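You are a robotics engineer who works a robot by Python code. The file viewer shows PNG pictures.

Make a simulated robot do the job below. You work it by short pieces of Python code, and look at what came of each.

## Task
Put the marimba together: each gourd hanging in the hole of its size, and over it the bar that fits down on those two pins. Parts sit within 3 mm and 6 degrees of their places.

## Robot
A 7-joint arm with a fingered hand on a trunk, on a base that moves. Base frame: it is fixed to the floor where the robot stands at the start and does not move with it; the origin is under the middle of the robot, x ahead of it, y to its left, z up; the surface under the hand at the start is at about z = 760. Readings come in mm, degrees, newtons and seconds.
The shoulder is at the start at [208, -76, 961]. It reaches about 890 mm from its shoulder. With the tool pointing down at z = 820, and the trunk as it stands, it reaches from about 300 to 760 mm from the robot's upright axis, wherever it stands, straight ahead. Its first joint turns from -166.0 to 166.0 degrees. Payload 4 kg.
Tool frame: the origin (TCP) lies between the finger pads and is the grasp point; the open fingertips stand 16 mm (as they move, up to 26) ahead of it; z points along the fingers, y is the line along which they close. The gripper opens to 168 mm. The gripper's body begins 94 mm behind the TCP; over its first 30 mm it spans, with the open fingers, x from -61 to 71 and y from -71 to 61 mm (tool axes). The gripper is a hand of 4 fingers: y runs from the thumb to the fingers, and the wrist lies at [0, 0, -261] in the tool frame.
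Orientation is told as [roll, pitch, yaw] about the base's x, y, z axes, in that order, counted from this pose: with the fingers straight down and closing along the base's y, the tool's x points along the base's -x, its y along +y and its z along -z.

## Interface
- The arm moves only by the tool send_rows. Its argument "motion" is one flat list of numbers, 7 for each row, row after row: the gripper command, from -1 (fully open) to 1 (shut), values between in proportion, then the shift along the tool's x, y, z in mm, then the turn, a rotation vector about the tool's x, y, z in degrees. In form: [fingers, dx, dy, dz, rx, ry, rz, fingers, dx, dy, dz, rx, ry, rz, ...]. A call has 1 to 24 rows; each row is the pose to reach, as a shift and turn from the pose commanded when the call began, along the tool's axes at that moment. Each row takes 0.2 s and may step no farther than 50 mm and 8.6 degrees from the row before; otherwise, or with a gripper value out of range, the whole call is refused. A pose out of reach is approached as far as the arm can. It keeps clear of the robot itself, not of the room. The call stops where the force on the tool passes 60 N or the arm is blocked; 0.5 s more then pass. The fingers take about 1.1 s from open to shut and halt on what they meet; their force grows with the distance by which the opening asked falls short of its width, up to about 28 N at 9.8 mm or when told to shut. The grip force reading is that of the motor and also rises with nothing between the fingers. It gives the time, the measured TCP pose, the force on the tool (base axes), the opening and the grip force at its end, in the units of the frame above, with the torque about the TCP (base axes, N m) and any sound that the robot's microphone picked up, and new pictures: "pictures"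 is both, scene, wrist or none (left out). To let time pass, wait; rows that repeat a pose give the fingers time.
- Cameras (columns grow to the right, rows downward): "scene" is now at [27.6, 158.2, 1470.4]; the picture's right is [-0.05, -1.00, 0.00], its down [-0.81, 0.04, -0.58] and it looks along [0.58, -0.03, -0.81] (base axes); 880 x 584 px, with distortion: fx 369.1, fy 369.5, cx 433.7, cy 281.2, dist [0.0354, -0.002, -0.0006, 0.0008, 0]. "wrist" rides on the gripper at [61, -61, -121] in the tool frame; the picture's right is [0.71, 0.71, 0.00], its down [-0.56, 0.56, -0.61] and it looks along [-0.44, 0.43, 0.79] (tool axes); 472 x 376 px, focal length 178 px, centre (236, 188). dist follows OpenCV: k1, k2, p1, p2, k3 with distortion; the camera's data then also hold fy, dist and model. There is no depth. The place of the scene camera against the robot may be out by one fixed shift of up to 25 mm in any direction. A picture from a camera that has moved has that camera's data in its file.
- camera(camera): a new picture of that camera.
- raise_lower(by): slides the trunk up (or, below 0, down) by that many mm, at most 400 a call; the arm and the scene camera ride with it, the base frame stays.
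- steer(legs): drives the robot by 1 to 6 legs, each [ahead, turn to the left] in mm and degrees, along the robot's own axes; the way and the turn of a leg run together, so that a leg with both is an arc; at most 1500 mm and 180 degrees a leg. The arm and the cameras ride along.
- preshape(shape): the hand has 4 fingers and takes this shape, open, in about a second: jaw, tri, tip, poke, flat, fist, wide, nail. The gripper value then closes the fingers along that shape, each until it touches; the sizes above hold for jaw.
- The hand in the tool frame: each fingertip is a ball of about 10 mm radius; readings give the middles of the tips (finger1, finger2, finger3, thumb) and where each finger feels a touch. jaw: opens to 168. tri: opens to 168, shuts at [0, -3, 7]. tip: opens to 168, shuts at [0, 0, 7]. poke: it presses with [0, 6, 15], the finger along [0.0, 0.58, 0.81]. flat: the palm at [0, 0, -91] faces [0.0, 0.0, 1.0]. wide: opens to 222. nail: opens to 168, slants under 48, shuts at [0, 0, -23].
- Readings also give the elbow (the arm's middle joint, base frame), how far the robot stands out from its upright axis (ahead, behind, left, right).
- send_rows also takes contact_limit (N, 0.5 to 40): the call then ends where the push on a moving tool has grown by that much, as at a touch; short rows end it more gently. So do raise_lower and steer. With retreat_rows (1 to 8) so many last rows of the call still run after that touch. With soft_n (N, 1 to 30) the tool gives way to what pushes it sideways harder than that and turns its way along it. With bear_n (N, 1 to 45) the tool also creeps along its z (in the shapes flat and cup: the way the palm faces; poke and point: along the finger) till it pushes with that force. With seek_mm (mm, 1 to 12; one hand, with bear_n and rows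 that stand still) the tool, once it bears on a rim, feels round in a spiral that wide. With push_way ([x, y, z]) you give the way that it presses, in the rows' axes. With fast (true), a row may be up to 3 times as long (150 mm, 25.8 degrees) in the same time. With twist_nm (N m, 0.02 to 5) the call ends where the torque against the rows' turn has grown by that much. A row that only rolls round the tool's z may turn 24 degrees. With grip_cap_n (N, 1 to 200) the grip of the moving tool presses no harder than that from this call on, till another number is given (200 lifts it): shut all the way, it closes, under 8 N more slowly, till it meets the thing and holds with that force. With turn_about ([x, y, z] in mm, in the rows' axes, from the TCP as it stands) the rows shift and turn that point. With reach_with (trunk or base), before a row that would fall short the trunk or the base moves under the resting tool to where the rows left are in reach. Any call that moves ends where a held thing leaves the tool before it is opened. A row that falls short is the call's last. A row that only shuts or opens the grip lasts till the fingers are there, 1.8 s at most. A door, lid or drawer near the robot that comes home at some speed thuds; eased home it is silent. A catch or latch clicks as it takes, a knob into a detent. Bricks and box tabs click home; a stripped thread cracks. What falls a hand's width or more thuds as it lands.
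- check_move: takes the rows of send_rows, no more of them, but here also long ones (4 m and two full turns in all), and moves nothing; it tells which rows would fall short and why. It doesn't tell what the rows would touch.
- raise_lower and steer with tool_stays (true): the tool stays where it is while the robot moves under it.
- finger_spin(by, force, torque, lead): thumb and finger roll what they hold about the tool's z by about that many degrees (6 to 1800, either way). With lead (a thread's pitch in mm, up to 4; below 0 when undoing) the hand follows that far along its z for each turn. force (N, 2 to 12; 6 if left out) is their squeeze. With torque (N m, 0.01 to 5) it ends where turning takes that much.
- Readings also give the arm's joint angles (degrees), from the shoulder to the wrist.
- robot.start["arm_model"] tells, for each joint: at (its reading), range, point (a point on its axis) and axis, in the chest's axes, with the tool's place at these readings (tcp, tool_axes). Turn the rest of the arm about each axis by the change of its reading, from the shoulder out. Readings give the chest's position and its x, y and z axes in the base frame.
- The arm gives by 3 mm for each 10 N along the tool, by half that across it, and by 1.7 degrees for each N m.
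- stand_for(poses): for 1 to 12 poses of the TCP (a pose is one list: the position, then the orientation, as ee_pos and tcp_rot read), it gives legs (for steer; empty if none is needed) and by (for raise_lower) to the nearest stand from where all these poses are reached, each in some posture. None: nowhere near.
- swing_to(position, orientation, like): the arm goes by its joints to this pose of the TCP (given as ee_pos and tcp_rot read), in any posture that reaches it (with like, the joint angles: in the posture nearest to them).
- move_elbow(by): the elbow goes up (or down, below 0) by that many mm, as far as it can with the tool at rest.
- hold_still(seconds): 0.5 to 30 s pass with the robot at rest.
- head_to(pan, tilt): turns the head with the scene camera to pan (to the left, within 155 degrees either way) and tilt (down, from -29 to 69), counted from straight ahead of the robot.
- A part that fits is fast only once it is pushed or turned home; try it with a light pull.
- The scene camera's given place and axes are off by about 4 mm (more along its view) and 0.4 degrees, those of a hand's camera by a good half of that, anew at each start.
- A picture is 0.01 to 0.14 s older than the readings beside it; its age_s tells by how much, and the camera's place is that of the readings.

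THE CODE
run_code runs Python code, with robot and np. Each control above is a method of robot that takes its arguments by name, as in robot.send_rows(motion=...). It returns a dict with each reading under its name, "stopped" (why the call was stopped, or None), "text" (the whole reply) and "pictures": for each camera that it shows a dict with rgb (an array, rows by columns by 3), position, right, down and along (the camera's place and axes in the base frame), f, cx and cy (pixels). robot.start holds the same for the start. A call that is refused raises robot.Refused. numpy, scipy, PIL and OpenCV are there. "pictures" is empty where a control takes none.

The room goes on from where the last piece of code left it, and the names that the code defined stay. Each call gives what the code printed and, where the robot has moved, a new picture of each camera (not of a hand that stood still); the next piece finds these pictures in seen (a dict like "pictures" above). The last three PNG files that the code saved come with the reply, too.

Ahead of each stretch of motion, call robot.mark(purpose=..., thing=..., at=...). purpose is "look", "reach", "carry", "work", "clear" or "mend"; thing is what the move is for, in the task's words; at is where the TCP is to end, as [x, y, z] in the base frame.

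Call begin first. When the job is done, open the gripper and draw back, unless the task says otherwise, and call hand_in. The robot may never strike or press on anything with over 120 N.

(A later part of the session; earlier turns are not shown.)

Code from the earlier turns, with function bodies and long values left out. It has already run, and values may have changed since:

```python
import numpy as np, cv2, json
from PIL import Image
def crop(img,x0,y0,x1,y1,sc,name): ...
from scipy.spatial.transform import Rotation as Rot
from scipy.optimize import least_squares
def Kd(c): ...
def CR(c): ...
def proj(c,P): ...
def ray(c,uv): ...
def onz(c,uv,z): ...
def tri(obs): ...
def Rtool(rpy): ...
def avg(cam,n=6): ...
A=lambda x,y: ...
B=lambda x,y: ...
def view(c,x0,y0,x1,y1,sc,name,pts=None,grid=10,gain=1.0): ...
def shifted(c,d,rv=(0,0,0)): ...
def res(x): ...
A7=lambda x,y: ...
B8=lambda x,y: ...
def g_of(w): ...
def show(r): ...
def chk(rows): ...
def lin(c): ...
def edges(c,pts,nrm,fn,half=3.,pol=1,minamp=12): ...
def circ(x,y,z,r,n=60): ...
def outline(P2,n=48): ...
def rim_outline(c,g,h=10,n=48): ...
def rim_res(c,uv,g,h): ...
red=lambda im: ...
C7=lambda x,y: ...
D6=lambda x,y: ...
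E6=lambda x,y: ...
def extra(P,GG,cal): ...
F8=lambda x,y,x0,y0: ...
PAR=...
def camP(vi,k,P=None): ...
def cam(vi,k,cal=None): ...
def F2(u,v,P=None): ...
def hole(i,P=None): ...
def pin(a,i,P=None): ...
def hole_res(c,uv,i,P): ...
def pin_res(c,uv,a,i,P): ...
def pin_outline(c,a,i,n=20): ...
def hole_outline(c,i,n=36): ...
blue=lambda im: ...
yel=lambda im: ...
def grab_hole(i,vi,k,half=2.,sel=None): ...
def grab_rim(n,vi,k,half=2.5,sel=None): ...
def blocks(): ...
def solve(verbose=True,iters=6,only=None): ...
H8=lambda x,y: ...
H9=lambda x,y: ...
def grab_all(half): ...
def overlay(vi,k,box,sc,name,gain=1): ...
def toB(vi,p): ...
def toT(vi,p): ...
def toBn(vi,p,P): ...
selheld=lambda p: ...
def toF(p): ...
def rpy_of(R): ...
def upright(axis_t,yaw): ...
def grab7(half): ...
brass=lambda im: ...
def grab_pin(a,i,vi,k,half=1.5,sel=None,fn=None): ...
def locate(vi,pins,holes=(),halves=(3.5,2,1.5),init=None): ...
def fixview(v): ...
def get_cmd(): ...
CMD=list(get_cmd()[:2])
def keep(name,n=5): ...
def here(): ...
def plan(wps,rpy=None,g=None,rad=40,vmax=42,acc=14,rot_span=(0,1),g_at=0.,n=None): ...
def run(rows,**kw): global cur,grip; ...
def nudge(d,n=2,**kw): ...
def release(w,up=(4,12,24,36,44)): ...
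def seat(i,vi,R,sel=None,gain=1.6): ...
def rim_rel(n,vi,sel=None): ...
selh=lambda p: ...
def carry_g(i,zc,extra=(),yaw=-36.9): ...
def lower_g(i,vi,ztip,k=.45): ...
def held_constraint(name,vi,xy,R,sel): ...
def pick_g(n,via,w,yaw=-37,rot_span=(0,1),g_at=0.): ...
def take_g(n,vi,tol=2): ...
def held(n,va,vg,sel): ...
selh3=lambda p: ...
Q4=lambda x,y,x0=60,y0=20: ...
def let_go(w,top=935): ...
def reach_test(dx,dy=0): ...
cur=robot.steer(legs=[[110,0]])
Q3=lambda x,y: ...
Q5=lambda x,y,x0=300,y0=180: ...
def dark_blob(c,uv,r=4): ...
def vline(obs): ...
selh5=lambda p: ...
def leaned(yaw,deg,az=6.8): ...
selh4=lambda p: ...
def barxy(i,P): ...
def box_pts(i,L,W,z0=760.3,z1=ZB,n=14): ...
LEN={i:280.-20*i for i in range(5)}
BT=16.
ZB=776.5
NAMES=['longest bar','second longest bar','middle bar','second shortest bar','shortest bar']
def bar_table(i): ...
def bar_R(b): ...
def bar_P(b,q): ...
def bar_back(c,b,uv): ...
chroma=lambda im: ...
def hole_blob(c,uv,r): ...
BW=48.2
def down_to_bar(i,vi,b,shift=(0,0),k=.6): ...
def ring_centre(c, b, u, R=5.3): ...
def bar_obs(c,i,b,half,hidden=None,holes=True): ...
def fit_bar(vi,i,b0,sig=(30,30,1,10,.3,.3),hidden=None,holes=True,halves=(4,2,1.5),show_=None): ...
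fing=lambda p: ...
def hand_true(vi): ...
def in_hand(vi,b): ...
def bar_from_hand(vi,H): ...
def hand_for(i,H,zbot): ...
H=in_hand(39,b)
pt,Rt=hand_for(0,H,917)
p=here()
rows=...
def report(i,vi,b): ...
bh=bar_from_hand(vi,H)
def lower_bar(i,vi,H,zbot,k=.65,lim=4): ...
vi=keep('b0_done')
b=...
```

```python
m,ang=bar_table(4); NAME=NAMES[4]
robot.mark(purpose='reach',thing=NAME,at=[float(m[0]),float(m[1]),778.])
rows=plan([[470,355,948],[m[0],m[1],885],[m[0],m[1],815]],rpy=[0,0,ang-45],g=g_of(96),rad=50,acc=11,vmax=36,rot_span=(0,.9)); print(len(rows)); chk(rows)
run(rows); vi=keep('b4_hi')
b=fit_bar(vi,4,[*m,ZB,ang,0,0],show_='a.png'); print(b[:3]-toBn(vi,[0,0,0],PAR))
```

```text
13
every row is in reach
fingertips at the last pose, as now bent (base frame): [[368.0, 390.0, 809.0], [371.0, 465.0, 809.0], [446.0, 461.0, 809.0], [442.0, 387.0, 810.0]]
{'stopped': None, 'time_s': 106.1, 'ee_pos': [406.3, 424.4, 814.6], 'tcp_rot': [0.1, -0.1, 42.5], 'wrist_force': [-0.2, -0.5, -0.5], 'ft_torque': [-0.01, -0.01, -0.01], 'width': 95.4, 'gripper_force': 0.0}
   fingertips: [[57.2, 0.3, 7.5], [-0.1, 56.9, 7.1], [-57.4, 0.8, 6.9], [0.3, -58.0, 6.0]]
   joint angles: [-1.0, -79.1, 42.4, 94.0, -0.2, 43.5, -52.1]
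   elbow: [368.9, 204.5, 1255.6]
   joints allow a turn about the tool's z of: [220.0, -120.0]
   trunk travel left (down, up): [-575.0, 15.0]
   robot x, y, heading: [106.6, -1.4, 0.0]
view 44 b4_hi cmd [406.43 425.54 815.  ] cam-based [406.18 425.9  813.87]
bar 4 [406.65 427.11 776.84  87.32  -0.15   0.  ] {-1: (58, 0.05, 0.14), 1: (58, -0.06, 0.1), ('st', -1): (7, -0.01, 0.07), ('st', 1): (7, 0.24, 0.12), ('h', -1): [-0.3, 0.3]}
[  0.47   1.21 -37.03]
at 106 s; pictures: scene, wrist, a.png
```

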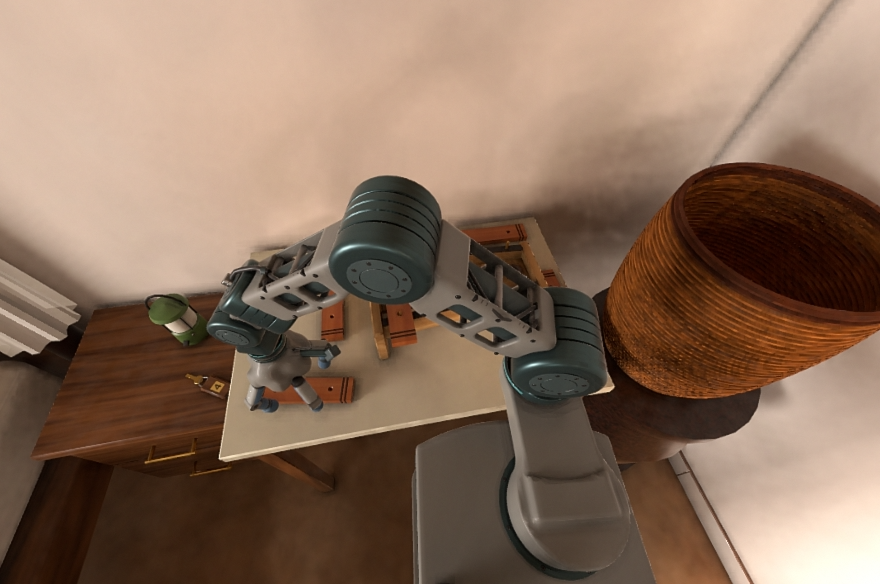

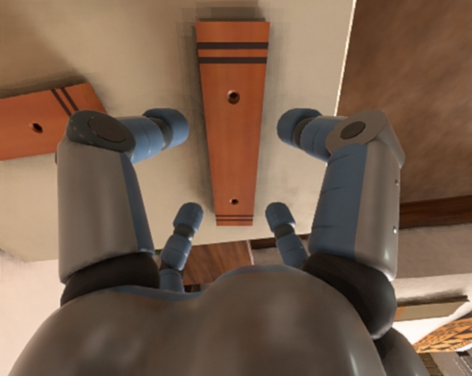

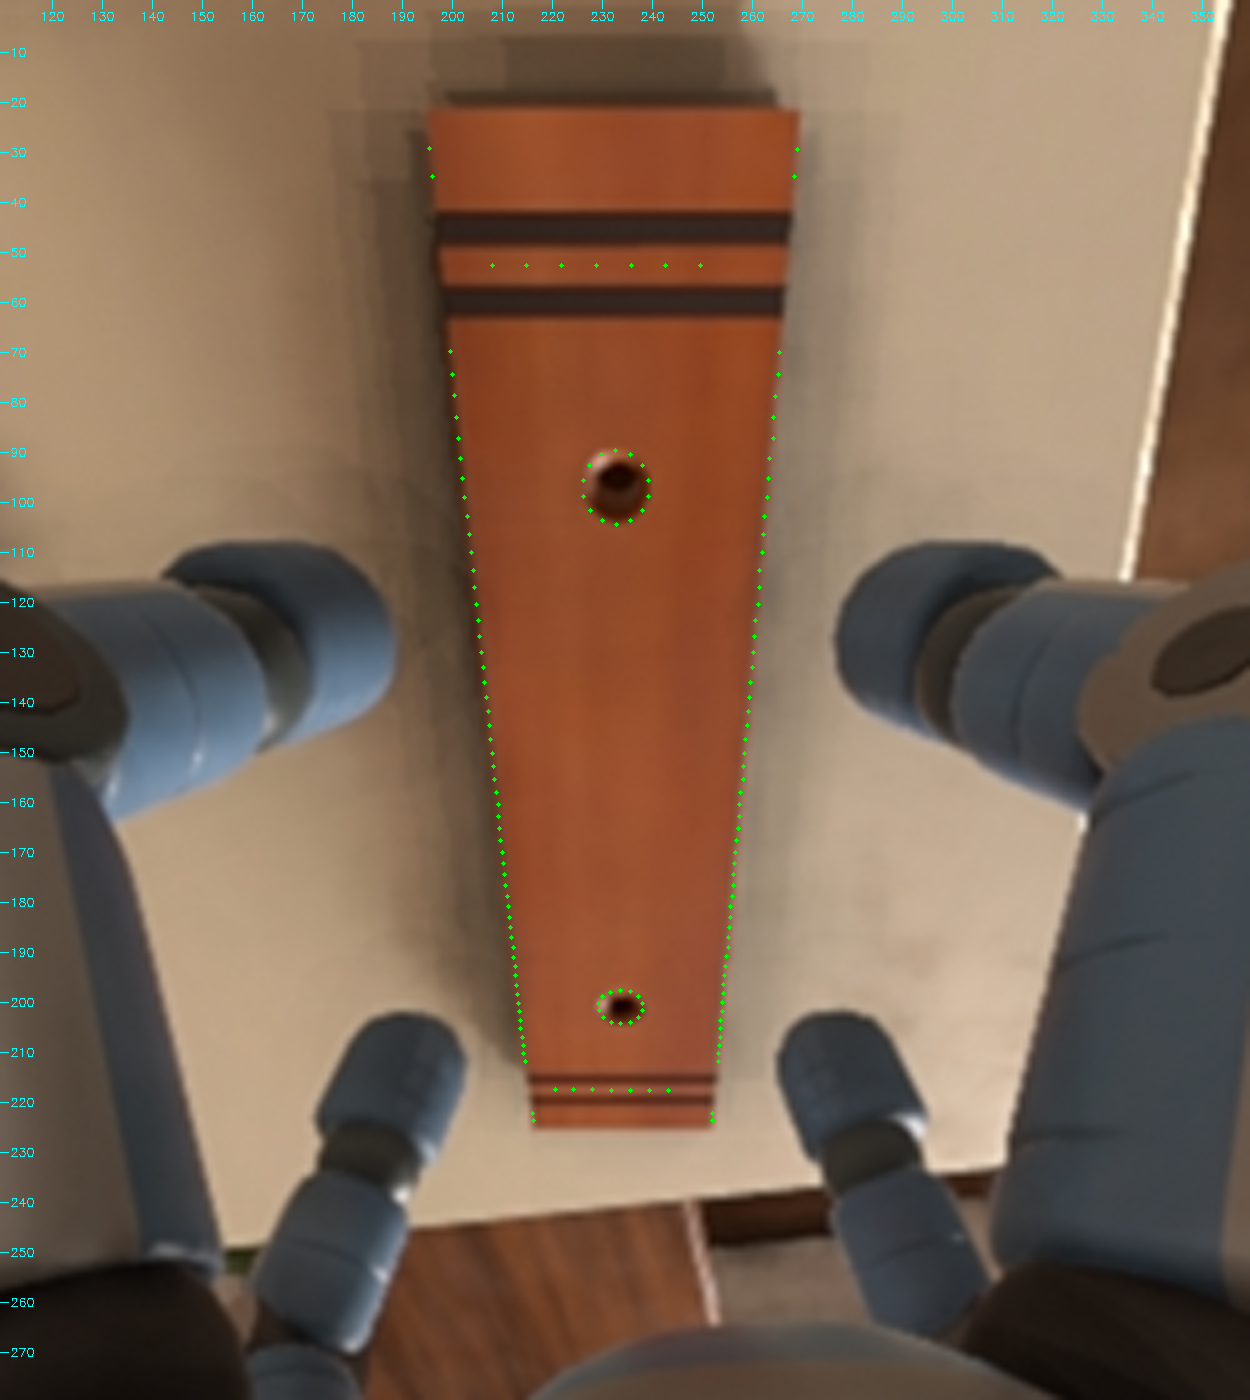

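```python
down_to_bar(4,44,b)
if not cur['stopped']:
    run([[1,0,0,0,0,0,0]],grip_cap_n=15)
vi=keep('b4_grip'); b=fit_bar(vi,4,b,sig=(30,30,3,10,.5,.2),hidden=fing,show_='a.png'); H=in_hand(vi,b); print(H)
pt,Rt=hand_for(4,H,917); p=here()
rows=plan([[p[0],p[1],880],[p[0]+25,p[1]-45,958],[pt[0],pt[1],958],pt+[0,0,.8]],rpy=rpy_of(Rt),rad=[40,45,22],rot_span=(.15,.85),acc=9,vmax=40); print(len(rows)); chk(rows)
```

```text
{'stopped': None, 'time_s': 107.9, 'ee_pos': [406.5, 427.1, 779.5], 'tcp_rot': [0.1, 0.0, 42.4], 'wrist_force': [0.5, -0.6, -0.8], 'ft_torque': [0.03, -0.05, 0.01], 'width': 95.4, 'gripper_force': 0.0}
   fingertips: [[57.2, 0.3, 7.5], [-0.1, 56.9, 7.1], [-57.4, 0.8, 6.9], [0.3, -58.0, 6.0]]
   joint angles: [-2.0, -78.2, 47.4, 93.3, -0.2, 39.2, -52.1]
   elbow: [370.0, 219.1, 1239.6]
   joints allow a turn about the tool's z of: [220.0, -120.0]
   trunk travel left (down, up): [-575.0, 15.0]
   robot x, y, heading: [106.6, -1.4, 0.0]
{'stopped': None, 'time_s': 109.6, 'ee_pos': [406.3, 427.0, 779.2], 'tcp_rot': [0.1, 0.0, 42.4], 'wrist_force': [0.1, 0.2, -0.3], 'ft_torque': [0.0, 0.02, 0.0], 'width': 71.4, 'gripper_force': 15.5}
   mean force: [-0.28, 0.14, 0.17]
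   fingertips: [[43.0, -0.5, 6.2], [0.0, 43.4, 5.9], [-42.7, -0.4, 5.3], [0.3, -43.0, 5.0]]
   touch: [[37.8, -5.0, 5.7], [-5.4, 37.9, 6.1], [-38.7, 4.7, 6.6], [5.1, -39.3, 4.7]]
   joint angles: [-2.0, -78.2, 47.4, 93.3, -0.2, 39.1, -52.0]
   elbow: [370.0, 219.1, 1239.6]
   joints allow a turn about the tool's z of: [220.0, -120.0]
   trunk travel left (down, up): [-575.0, 15.0]
   robot x, y, heading: [106.6, -1.4, 0.0]
view 45 b4_grip cmd [406.8  426.89 778.7 ] cam-based [405.33 427.34 778.58]
bar 4 [405.59 425.16 777.47  87.46  -0.14  -0.02] {-1: (21, 0.07, 0.27), 1: (21, -0.1, 0.17), ('st', -1): (7, 0.11, 0.51), ('st', 1): (7, 0.13, 0.28), ('h', -1): [-0.4, 0.4]}
(array([ 1.27, -1.79,  1.1 ]), array([[-0.71,  0.71,  0.  ],
       [ 0.71,  0.71,  0.  ],
       [-0.  ,  0.  , -1.  ]]))
20
every row is in reach
fingertips at the last pose, as now bent (base frame): [[585.0, -5.0, 929.0], [645.0, 4.0, 929.0], [654.0, -56.0, 929.0], [593.0, -65.0, 930.0]]
at 110 s; pictures: scene, wrist, a.png
```

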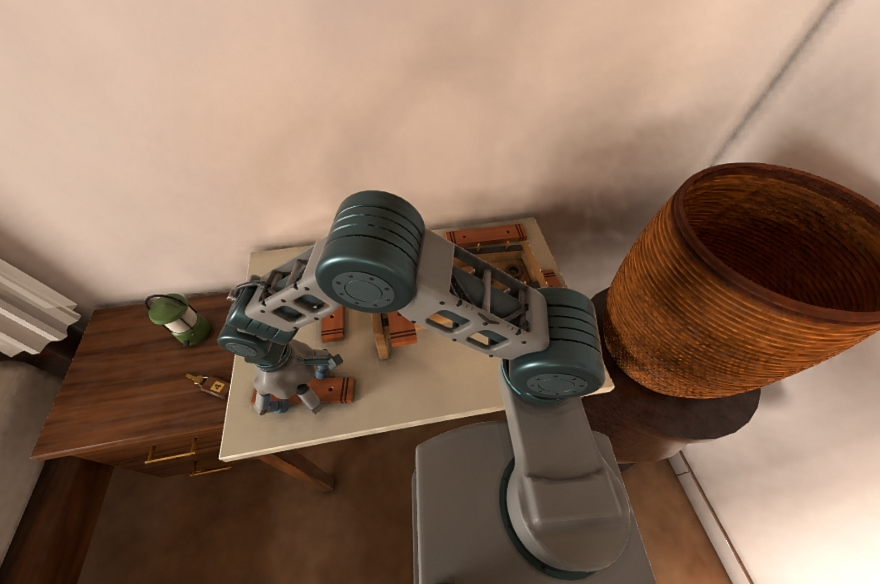

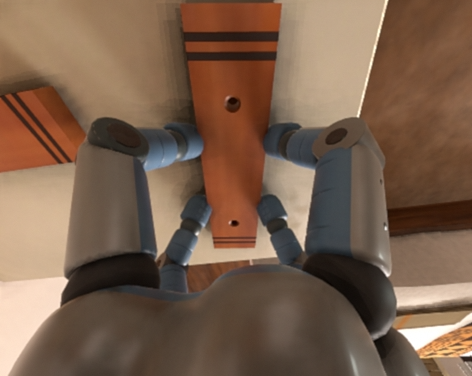

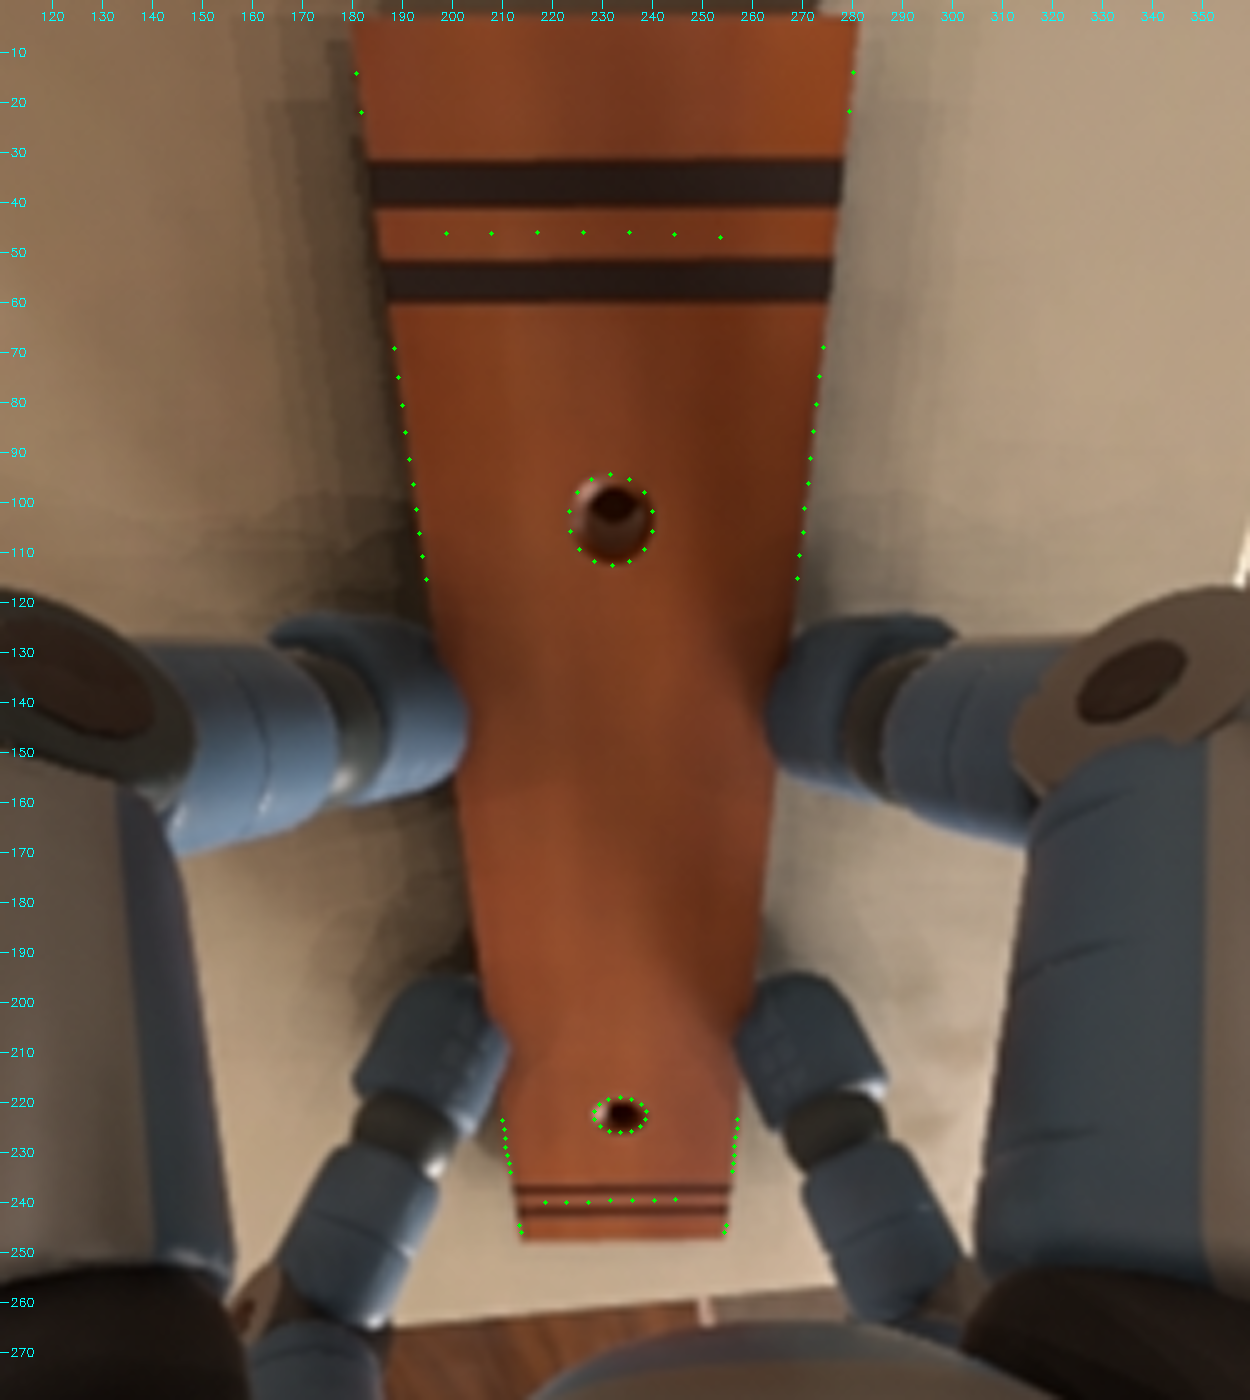

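```python
robot.mark(purpose='carry',thing=NAME,at=[float(pt[0]),float(pt[1]),903.])
run(rows); vi=keep('b4_near')
locate(vi,[('n',i,None) for i in (2,3)])
bh=bar_from_hand(vi,H); report(4,vi,bh)
b=fit_bar(vi,4,bh,sig=(1,1,1,1,.5,.2),hidden=fing,holes=False,halves=(2,1.5)); report(4,vi,b)
overlay(vi,'w',(100,0,472,280),4,'a.png'); overlay(vi,'w',(205,75,260,130),12,'b.png',gain=1.3)
```

```text
{'stopped': None, 'time_s': 114.0, 'ee_pos': [618.9, -29.9, 933.9], 'tcp_rot': [-0.1, 0.2, -36.6], 'wrist_force': [0.0, -0.2, -1.2], 'ft_torque': [-0.01, -0.01, 0.03], 'width': 71.2, 'gripper_force': 14.7}
   fingertips: [[43.0, -0.5, 6.2], [0.0, 43.4, 5.9], [-42.7, -0.4, 5.3], [0.3, -43.0, 5.0]]
   touch: [[38.6, -5.0, 5.5], [-5.4, 37.2, 6.4], [-39.1, 4.5, 6.4], [4.9, -38.5, 5.3]]
   joint angles: [47.0, -61.8, 13.9, 112.6, -0.2, 53.8, -38.2]
   elbow: [378.3, -96.9, 1336.4]
   joints allow a turn about the tool's z of: [220.0, -130.0]
   trunk travel left (down, up): [-575.0, 15.0]
   robot x, y, heading: [106.6, -1.4, 0.0]
view 46 b4_near cmd [618.88 -30.75 934.9 ] cam-based [618.67 -29.73 934.54]
pose error [ 0.22 -0.79 -0.15 -0.05 -0.01 -0.01]
n hole minus pin (u,v) [0.03 0.06] bottom z 917.4
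f hole minus pin (u,v) [0.03 0.04] bottom z 917.1
bar 4 [617.02 -31.15 933.46   8.36   0.24   0.  ] {-1: (21, 0.21, 0.39), 1: (20, -0.21, 0.37), ('st', -1): (7, -0.03, 0.16), ('st', 1): (7, 0.19, 0.22)}
n hole minus pin (u,v) [0.2 0.2] bottom z 917.7
f hole minus pin (u,v) [0.2  0.26] bottom z 917.2
at 114 s; pictures: scene, wrist, a.png, b.png
```

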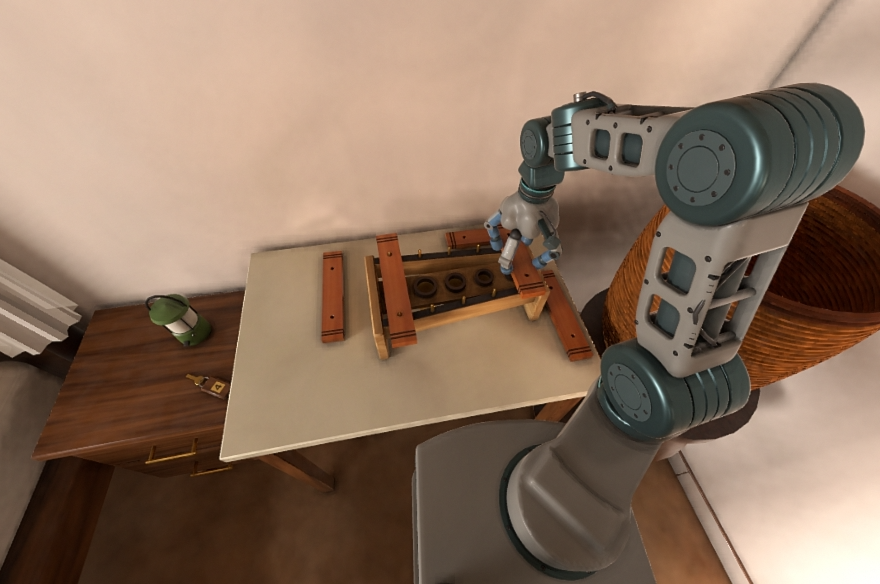

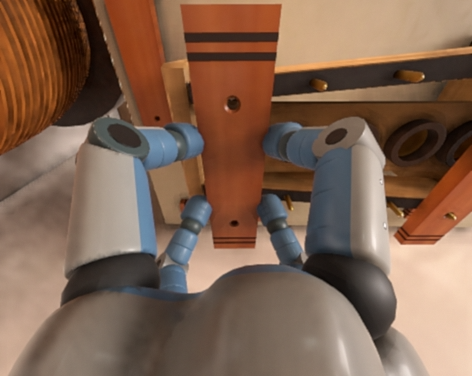

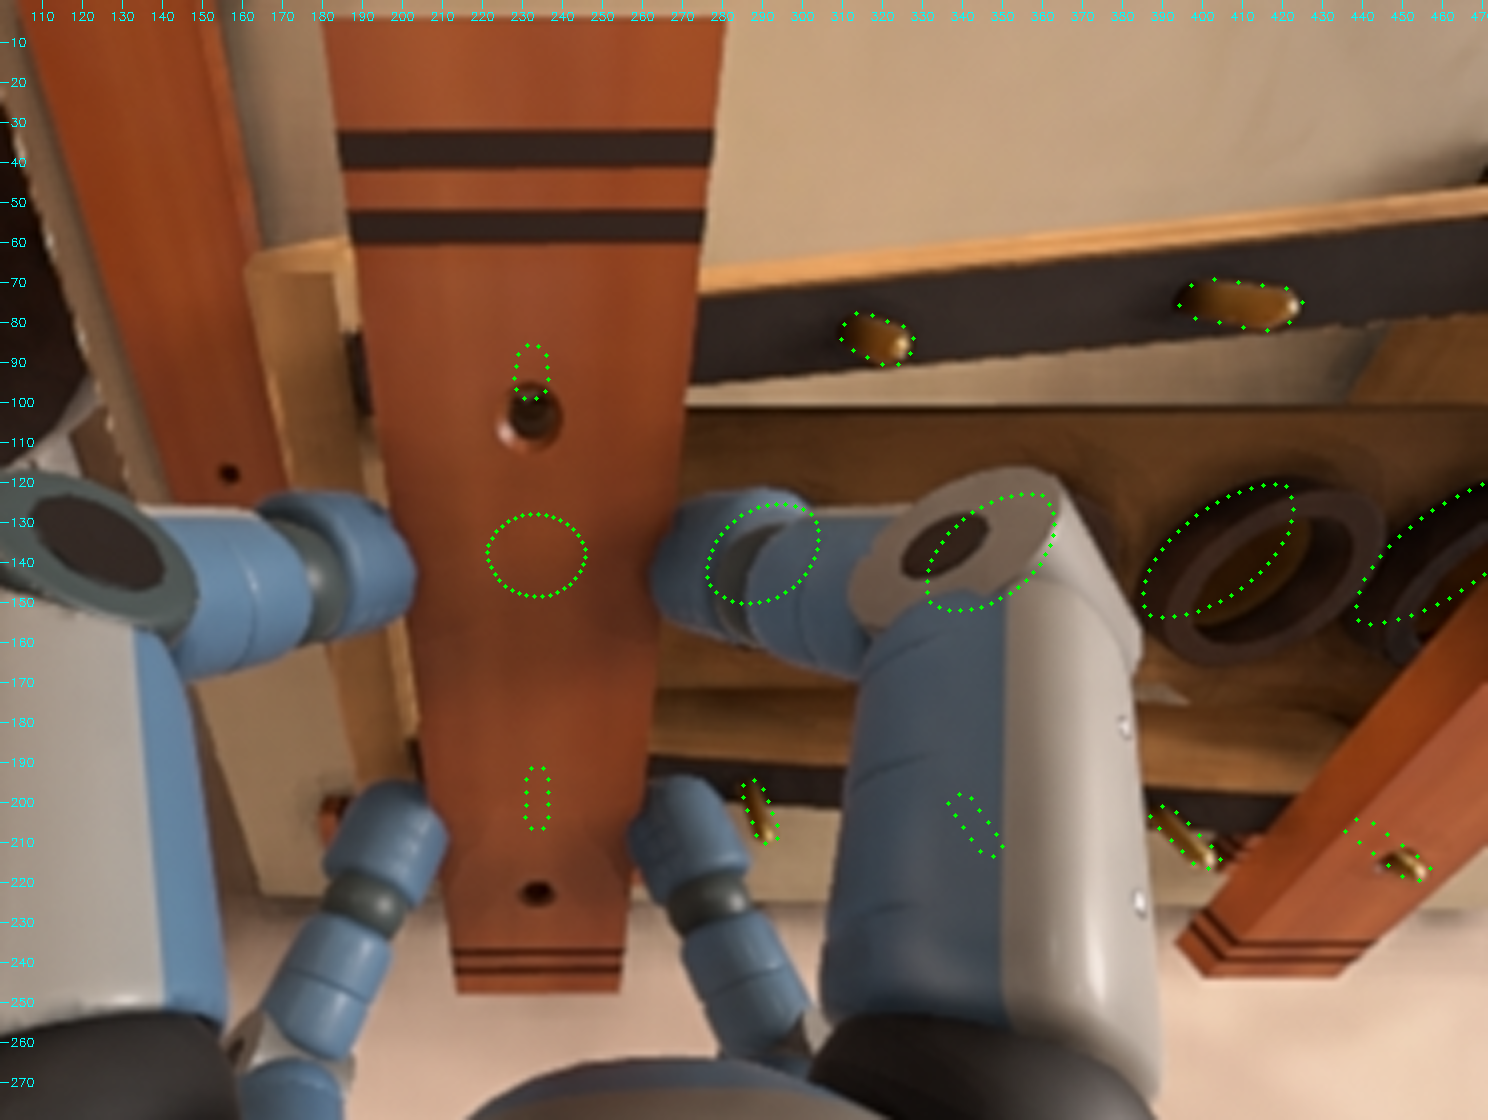

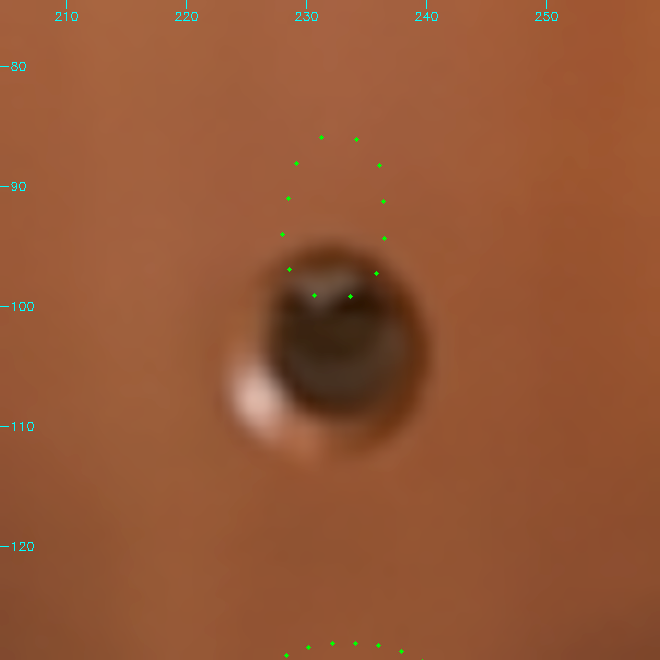

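```python
lower_bar(4,46,H,883.5,lim=3.5); vi=keep('b4_on')
locate(vi,[('n',i,None) for i in (2,3)]); bh=bar_from_hand(vi,H); report(4,vi,bh)
if bh[2]-BT<888:
    let_go(86,top=945); vi=keep('b4_done'); locate(vi,[('n',i,None) for i in (2,3)])
    b=fit_bar(vi,4,[*hole(4),901.5,PAR['fr'][2],0,0],sig=(2,2,3,2,1,.2),hidden=fing,holes=False,halves=(3,1.5),show_='a.png'); report(4,vi,b)
overlay(vi,'w',(0,0,472,280),3,'b.png')
```

```text
[-0.01 -0.03] 10
{'stopped': "stopped in row 10: the force on the tool changed by as much as was asked; the commanded pose now lies on the row's line, as far along as the tool got", 'time_s': 116.9, 'ee_pos': [618.2, -31.3, 903.3], 'tcp_rot': [0.2, 0.1, -36.7], 'wrist_force': [-0.7, 0.5, 0.7], 'ft_torque': [0.03, -0.07, -0.02], 'width': 71.2, 'gripper_force': 15.5}
   fingertips: [[43.0, -0.5, 6.2], [0.0, 43.4, 5.9], [-42.7, -0.4, 5.3], [0.3, -43.0, 5.0]]
   touch: [[38.8, -5.2, 5.3], [-5.2, 37.7, 6.1], [-39.6, 5.4, 6.1], [4.8, -38.5, 5.1]]
   joint angles: [47.1, -61.9, 17.5, 114.9, -0.2, 47.6, -38.2]
   elbow: [390.4, -91.9, 1329.3]
   joints allow a turn about the tool's z of: [220.0, -130.0]
   trunk travel left (down, up): [-575.0, 15.0]
   robot x, y, heading: [106.6, -1.4, 0.0]
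   stopped in row 10: the force on the tool changed by as much as was asked; the commanded pose now lies on the row's line, as far along as the tool got
view 47 b4_on cmd [619.36 -30.72 902.21] cam-based [618.4  -30.66 902.25]
pose error [ 0.43 -0.3   0.17 -0.01 -0.01 -0.03]
n hole minus pin (u,v) [-0.02 -0.2 ] bottom z 885.2
f hole minus pin (u,v) [-0.02 -0.25] bottom z 885.4
{'stopped': None, 'time_s': 119.2, 'ee_pos': [618.8, -30.4, 945.0], 'tcp_rot': [0.1, 0.1, -36.7], 'wrist_force': [0.1, 0.1, 0.1], 'ft_torque': [0.0, 0.02, 0.0], 'width': 86.0, 'gripper_force': 0.1}
   fingertips: [[53.4, 0.4, 7.3], [-0.5, 52.1, 7.5], [-54.1, 0.2, 6.6], [0.8, -53.5, 7.4]]
   joint angles: [46.3, -61.0, 12.3, 112.4, -0.2, 55.4, -38.4]
   elbow: [372.8, -98.8, 1336.8]
   joints allow a turn about the tool's z of: [220.0, -130.0]
   trunk travel left (down, up): [-575.0, 15.0]
   robot x, y, heading: [106.6, -1.4, 0.0]
view 48 b4_done cmd [619.36 -30.72 945.  ] cam-based [619.13 -30.11 944.94]
pose error [-0.41 -0.59 -0.12 -0.04  0.01  0.01]
bar 4 [617.21 -31.69 902.     8.31   0.06  -0.  ] {-1: (16, -0.03, 0.4), 1: (16, 0.03, 0.36), ('st', -1): (7, 0.01, 0.12), ('st', 1): (7, -0.02, 0.11)}
n hole minus pin (u,v) [ 0.37 -0.31] bottom z 886.1
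f hole minus pin (u,v) [ 0.36 -0.34] bottom z 885.9
at 119 s; pictures: scene, wrist, a.png, b.png
```

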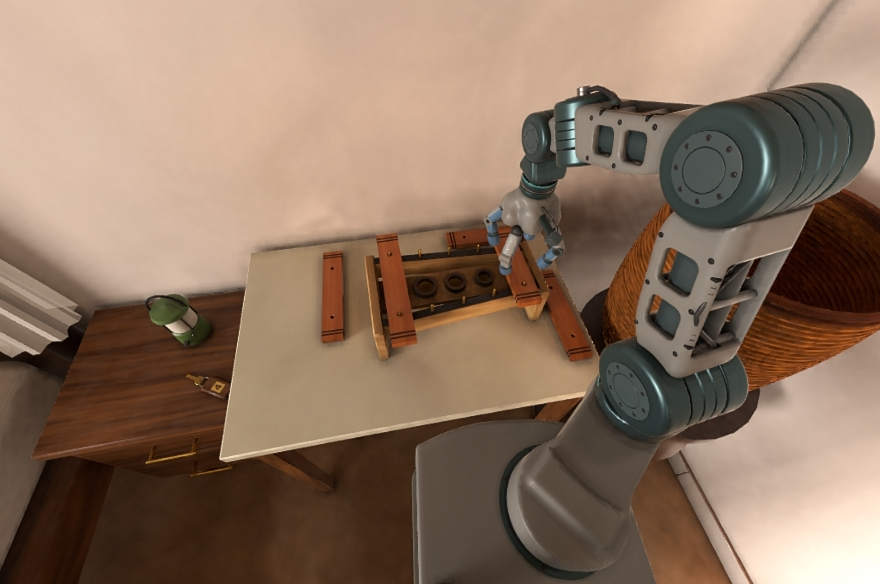

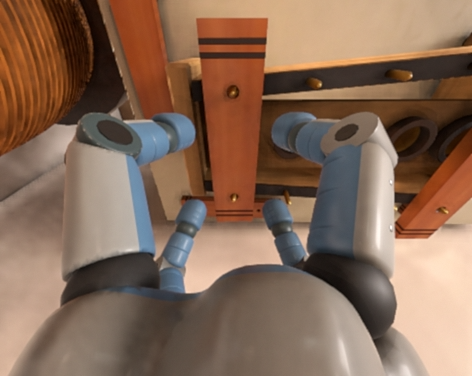

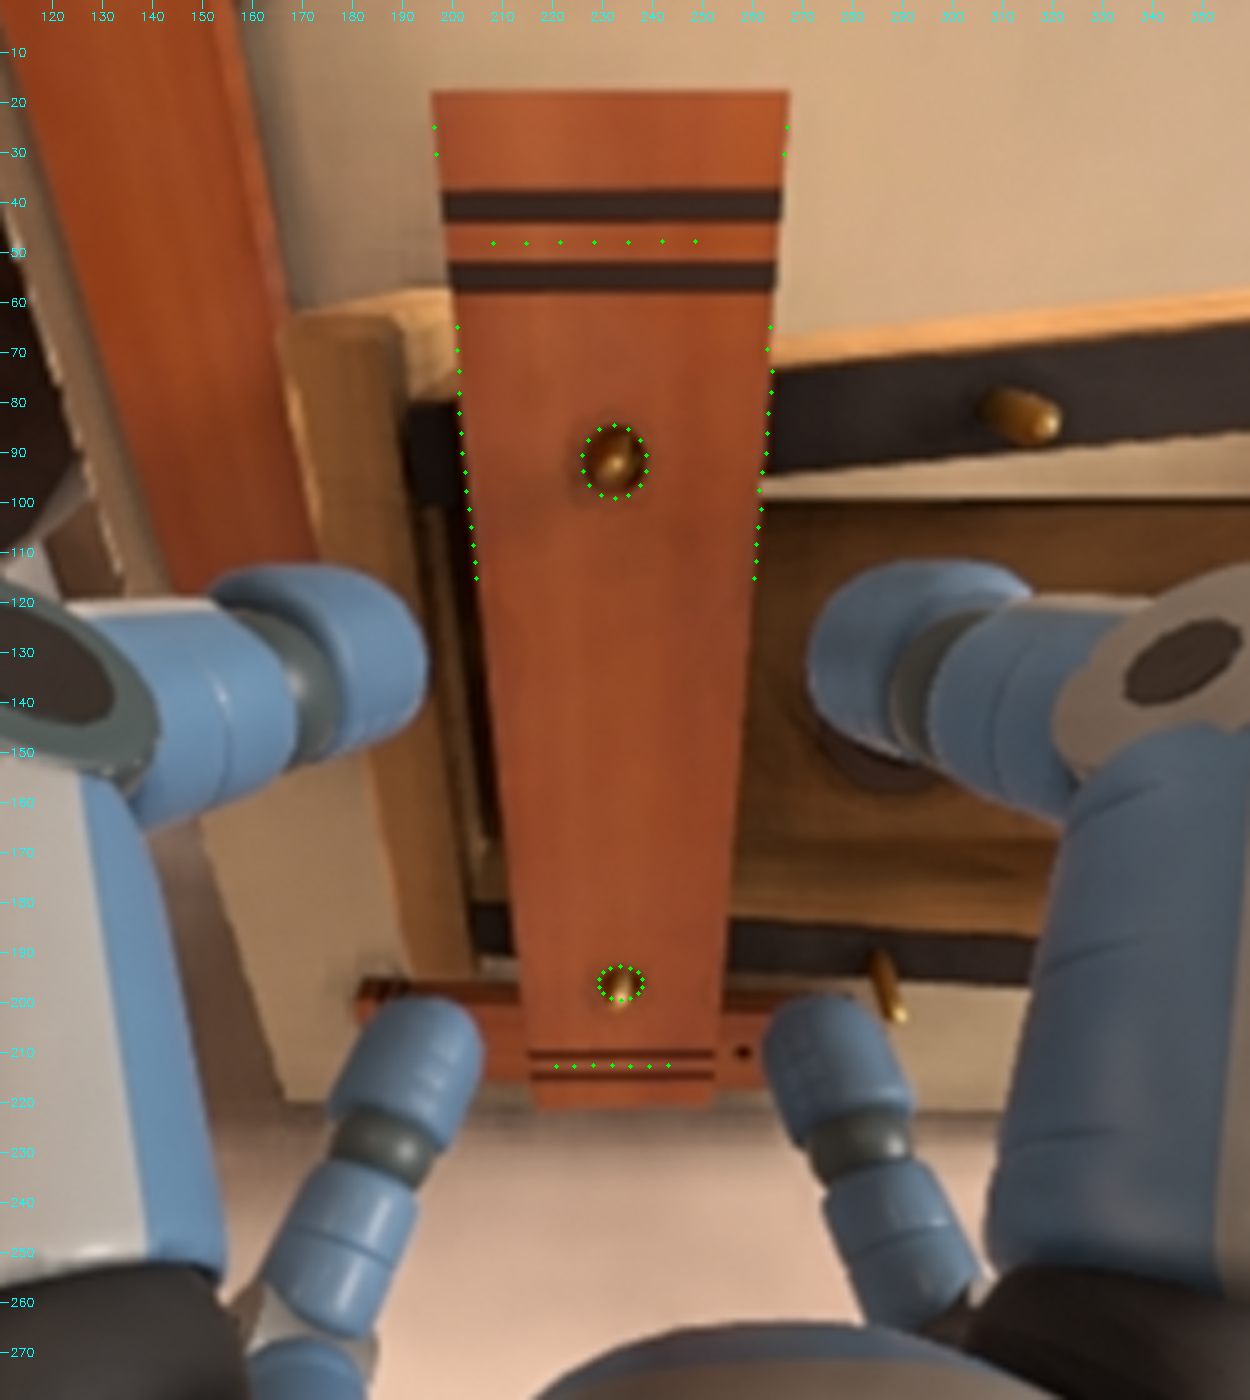

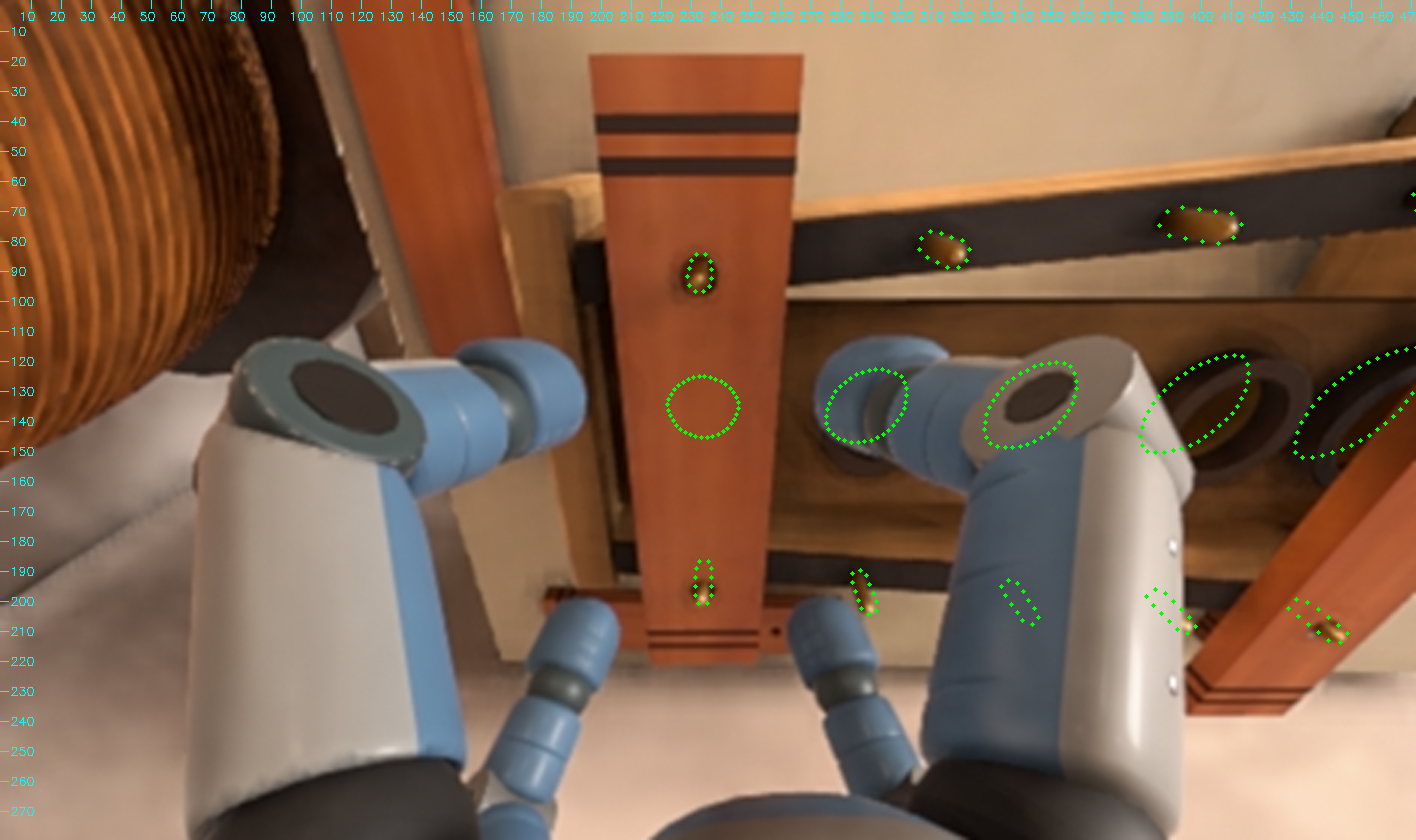

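```python
b48=[Q3(240,2),Q3(268,80),Q3(279,160),Q3(266,235),Q3(235,292)]; b29=[Q4(92,5),Q4(116,80),Q4(122,150),Q4(108,230),Q4(80,290)]; b32=[(608,347),(620,372),(650,391),(690,398)]; b25=[Q3(142,10),Q3(120,62),Q3(85,108)]
def rs(q): return np.concatenate([np.linalg.norm(onz(c_,p_,q[2])[:,:2]-q[:2],axis=1)-q[3] for c_,p_ in[(cam(48,'w'),b48),(cam(29,'w'),b29),(cam(32,'s'),b32),(cam(25,'w'),b25)]])
F=least_squares(rs,[547,-457,700,130]); print('shade bottom',F.x,np.std(F.fun),toF(F.x))
# widest part, from the silhouettes seen by the scene camera
for z in (700,750,800,850,900,950,1000,1050):
    c_=cam(32,'s'); sil=[(607,330),(608,300),(616,272),(635,240),(660,205),(680,183)]
    best=[]
    for r in np.arange(100,230,2.):
        p=proj(c_,circ(F.x[0],F.x[1],z,r,180)); xs=np.interp(p[:,1],[s_[1] for s_ in sil[::-1]],[s_[0] for s_ in sil[::-1]],left=-1e3,right=-1e3)
        if np.all(p[:,0]>=xs): best=r
    print(z,best,'nearest v',toF(F.x)[0,1]+best)
print('table right edge',toF(onz(cam(48,'w'),[Q3(302,5),Q3(360,215),Q3(410,360),Q3(500,655)],760)))
c=cam(27,'w'); print('board outer foot',toF(onz(c,[((1440+.5)/8-.5+220,(235+.5)/8-.5),((790+.5)/8-.5+220,(965+.5)/8-.5)],760.3)))
```

```text
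shade bottom [ 539.59 -453.74  632.51  148.16] 2.747980686514125 [[-137.56 -538.81]]
700 158.0 nearest v -380.8074361194125
750 174.0 nearest v -364.8074361194125
800 184.0 nearest v -354.8074361194125
850 188.0 nearest v -350.8074361194125
900 190.0 nearest v -348.8074361194125
950 190.0 nearest v -348.8074361194125
1000 188.0 nearest v -350.8074361194125
1050 182.0 nearest v -356.8074361194125
table right edge [[-127.87 -290.75]
 [ -57.92 -295.88]
 [   9.61 -295.31]
 [ 248.29 -303.01]]
board outer foot [[ -31.22 -186.26]
 [  53.58 -187.12]]
at 119 s; pictures: none, as the robot has not moved
```

```python
SH=F.x.copy(); prof=[(632,148),(700,160),(750,174),(800,184),(850,188),(900,190),(950,190),(1000,188),(1054,181)]
def shade_pts(c):
    P=np.concatenate([circ(SH[0],SH[1],z,r,160) for z,r in prof]); P=P[((P-c['position'])@c['along'])>60]; p=proj(c,P); return p[(np.abs(p)<900).all(1)]
ims=[]
for vv in (20,13,48):
    c=cam(vv,'w'); ims.append(view(c,0,0,160,376,3,None,pts=shade_pts(c),grid=20,gain=1.3))
Image.fromarray(np.concatenate(ims,1)).save('a.png')
c=cam(32,'s'); view(c,560,140,880,470,3,'b.png',pts=shade_pts(c),grid=20)
```

```text
at 119 s; pictures: a.png, b.png
```

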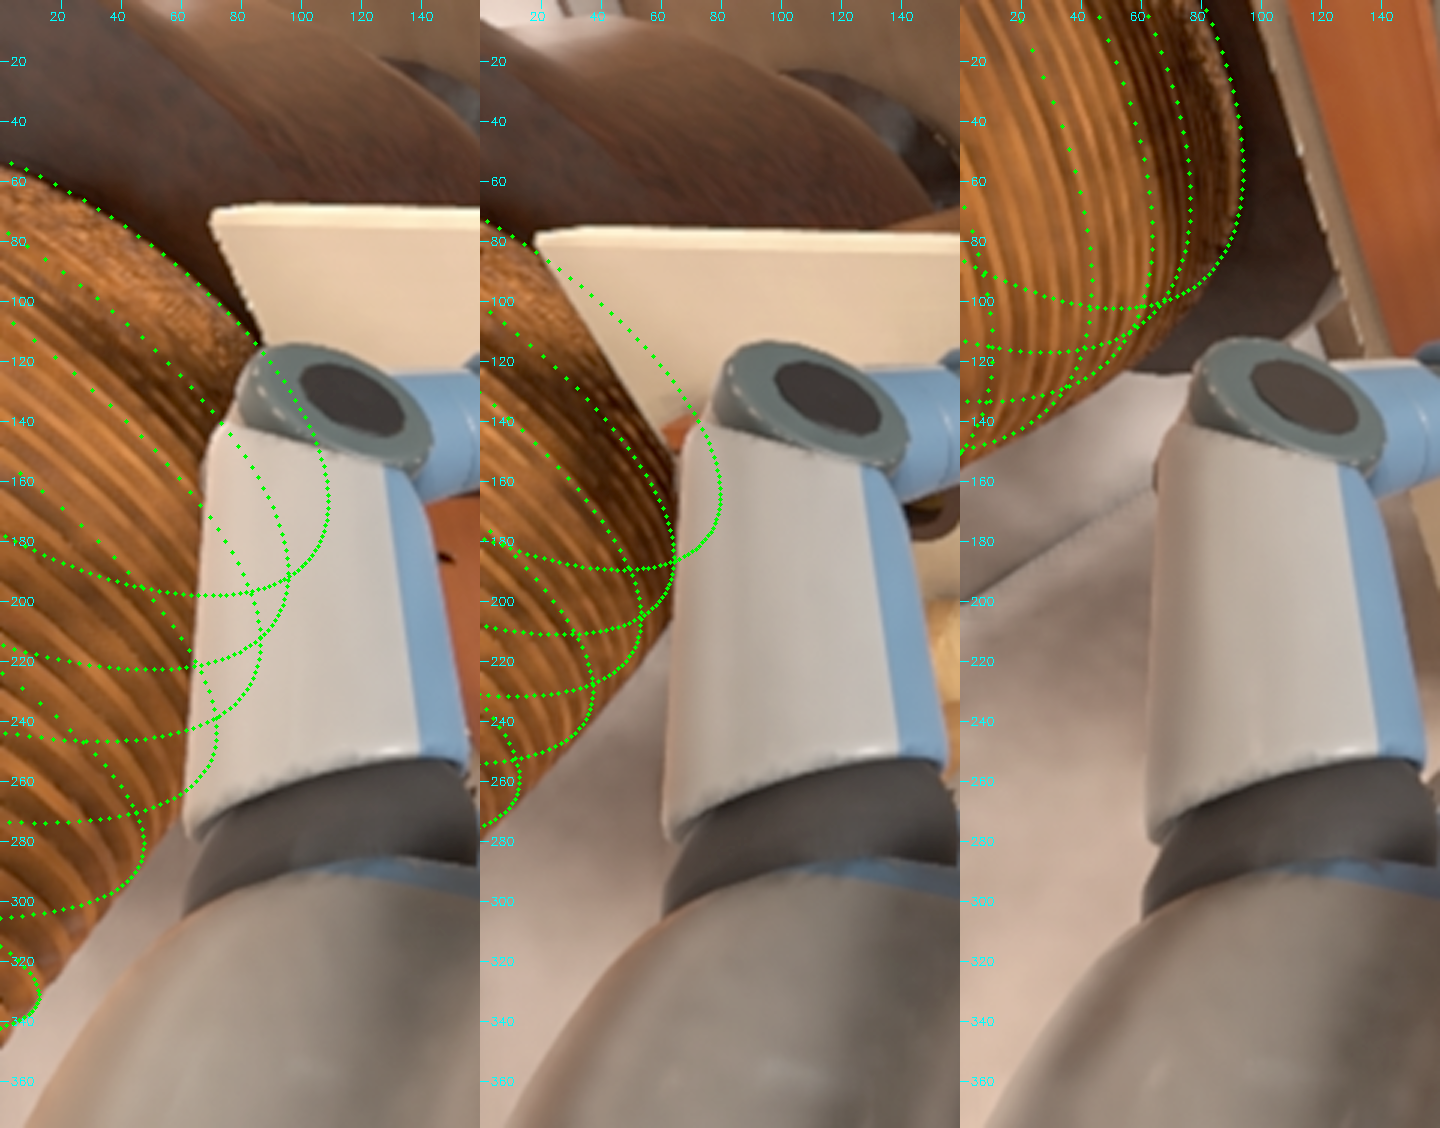

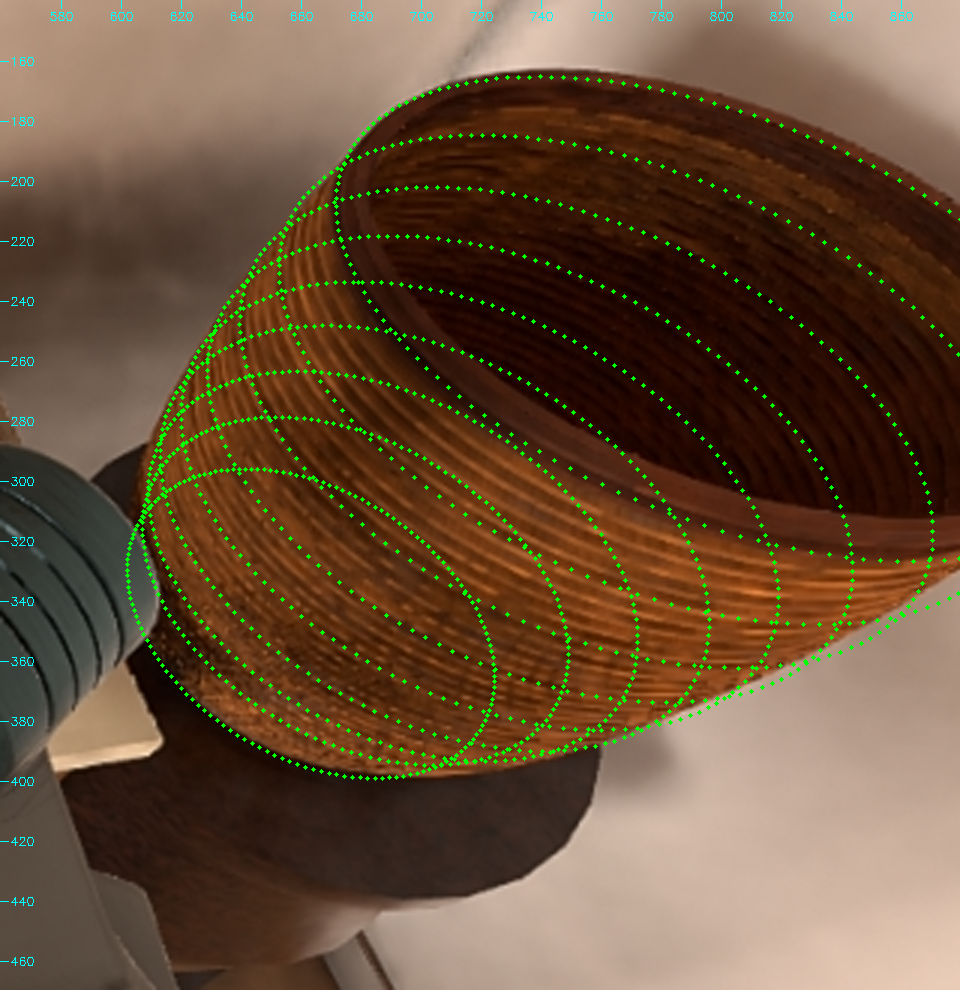

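```python
m,ang=bar_table(2); NAME=NAMES[2]
a=np.radians(ang); ev=np.array([-np.sin(a),np.cos(a)]); hp=m-13*ev; print(hp,toF(hp))
robot.mark(purpose='reach',thing=NAME,at=[float(hp[0]),float(hp[1]),778.])
rows=plan([[hp[0],hp[1],950],[hp[0],hp[1],915]],rpy=[0,0,ang-53],g=g_of(149),rad=22,acc=8,vmax=28,rot_span=(0,.7)); print(len(rows)); chk(rows)
run(rows); vi=keep('b2_hi')
c=cam(vi,'w'); view(c,0,0,472,300,3,'a.png',pts=np.r_[proj(c,box_pts(2,LEN[2],BW,n=30)),shade_pts(c)[::2]],gain=1.3)
view(cam(vi,'s'),480,180,720,400,5,'b.png')
```

```text
[ 568.48 -167.46] [[ -67.5  -259.73]]
9
every row is in reach
fingertips at the last pose, as now bent (base frame): [[531.0, -130.0, 908.0], [605.0, -131.0, 908.0], [606.0, -205.0, 908.0], [531.0, -205.0, 908.0]]
{'stopped': None, 'time_s': 121.4, 'ee_pos': [568.0, -167.3, 915.9], 'tcp_rot': [0.3, 0.0, -45.2], 'wrist_force': [-0.2, -0.5, 0.1], 'ft_torque': [-0.01, 0.02, -0.01], 'width': 149.8, 'gripper_force': 0.1}
   fingertips: [[83.2, 0.3, 6.5], [-0.2, 83.4, 7.1], [-83.2, -0.6, 6.9], [-0.3, -84.2, 6.9]]
   joint angles: [60.3, -55.5, 10.2, 122.2, -0.2, 47.4, -49.3]
   elbow: [332.9, -148.7, 1341.9]
   joints allow a turn about the tool's z of: [240.0, -120.0]
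   trunk travel left (down, up): [-575.0, 15.0]
   robot x, y, heading: [106.6, -1.4, 0.0]
view 49 b2_hi cmd [ 568.48 -167.46  915.  ] cam-based [ 567.86 -168.2   913.58]
at 121 s; pictures: scene, wrist, a.png, b.png
```

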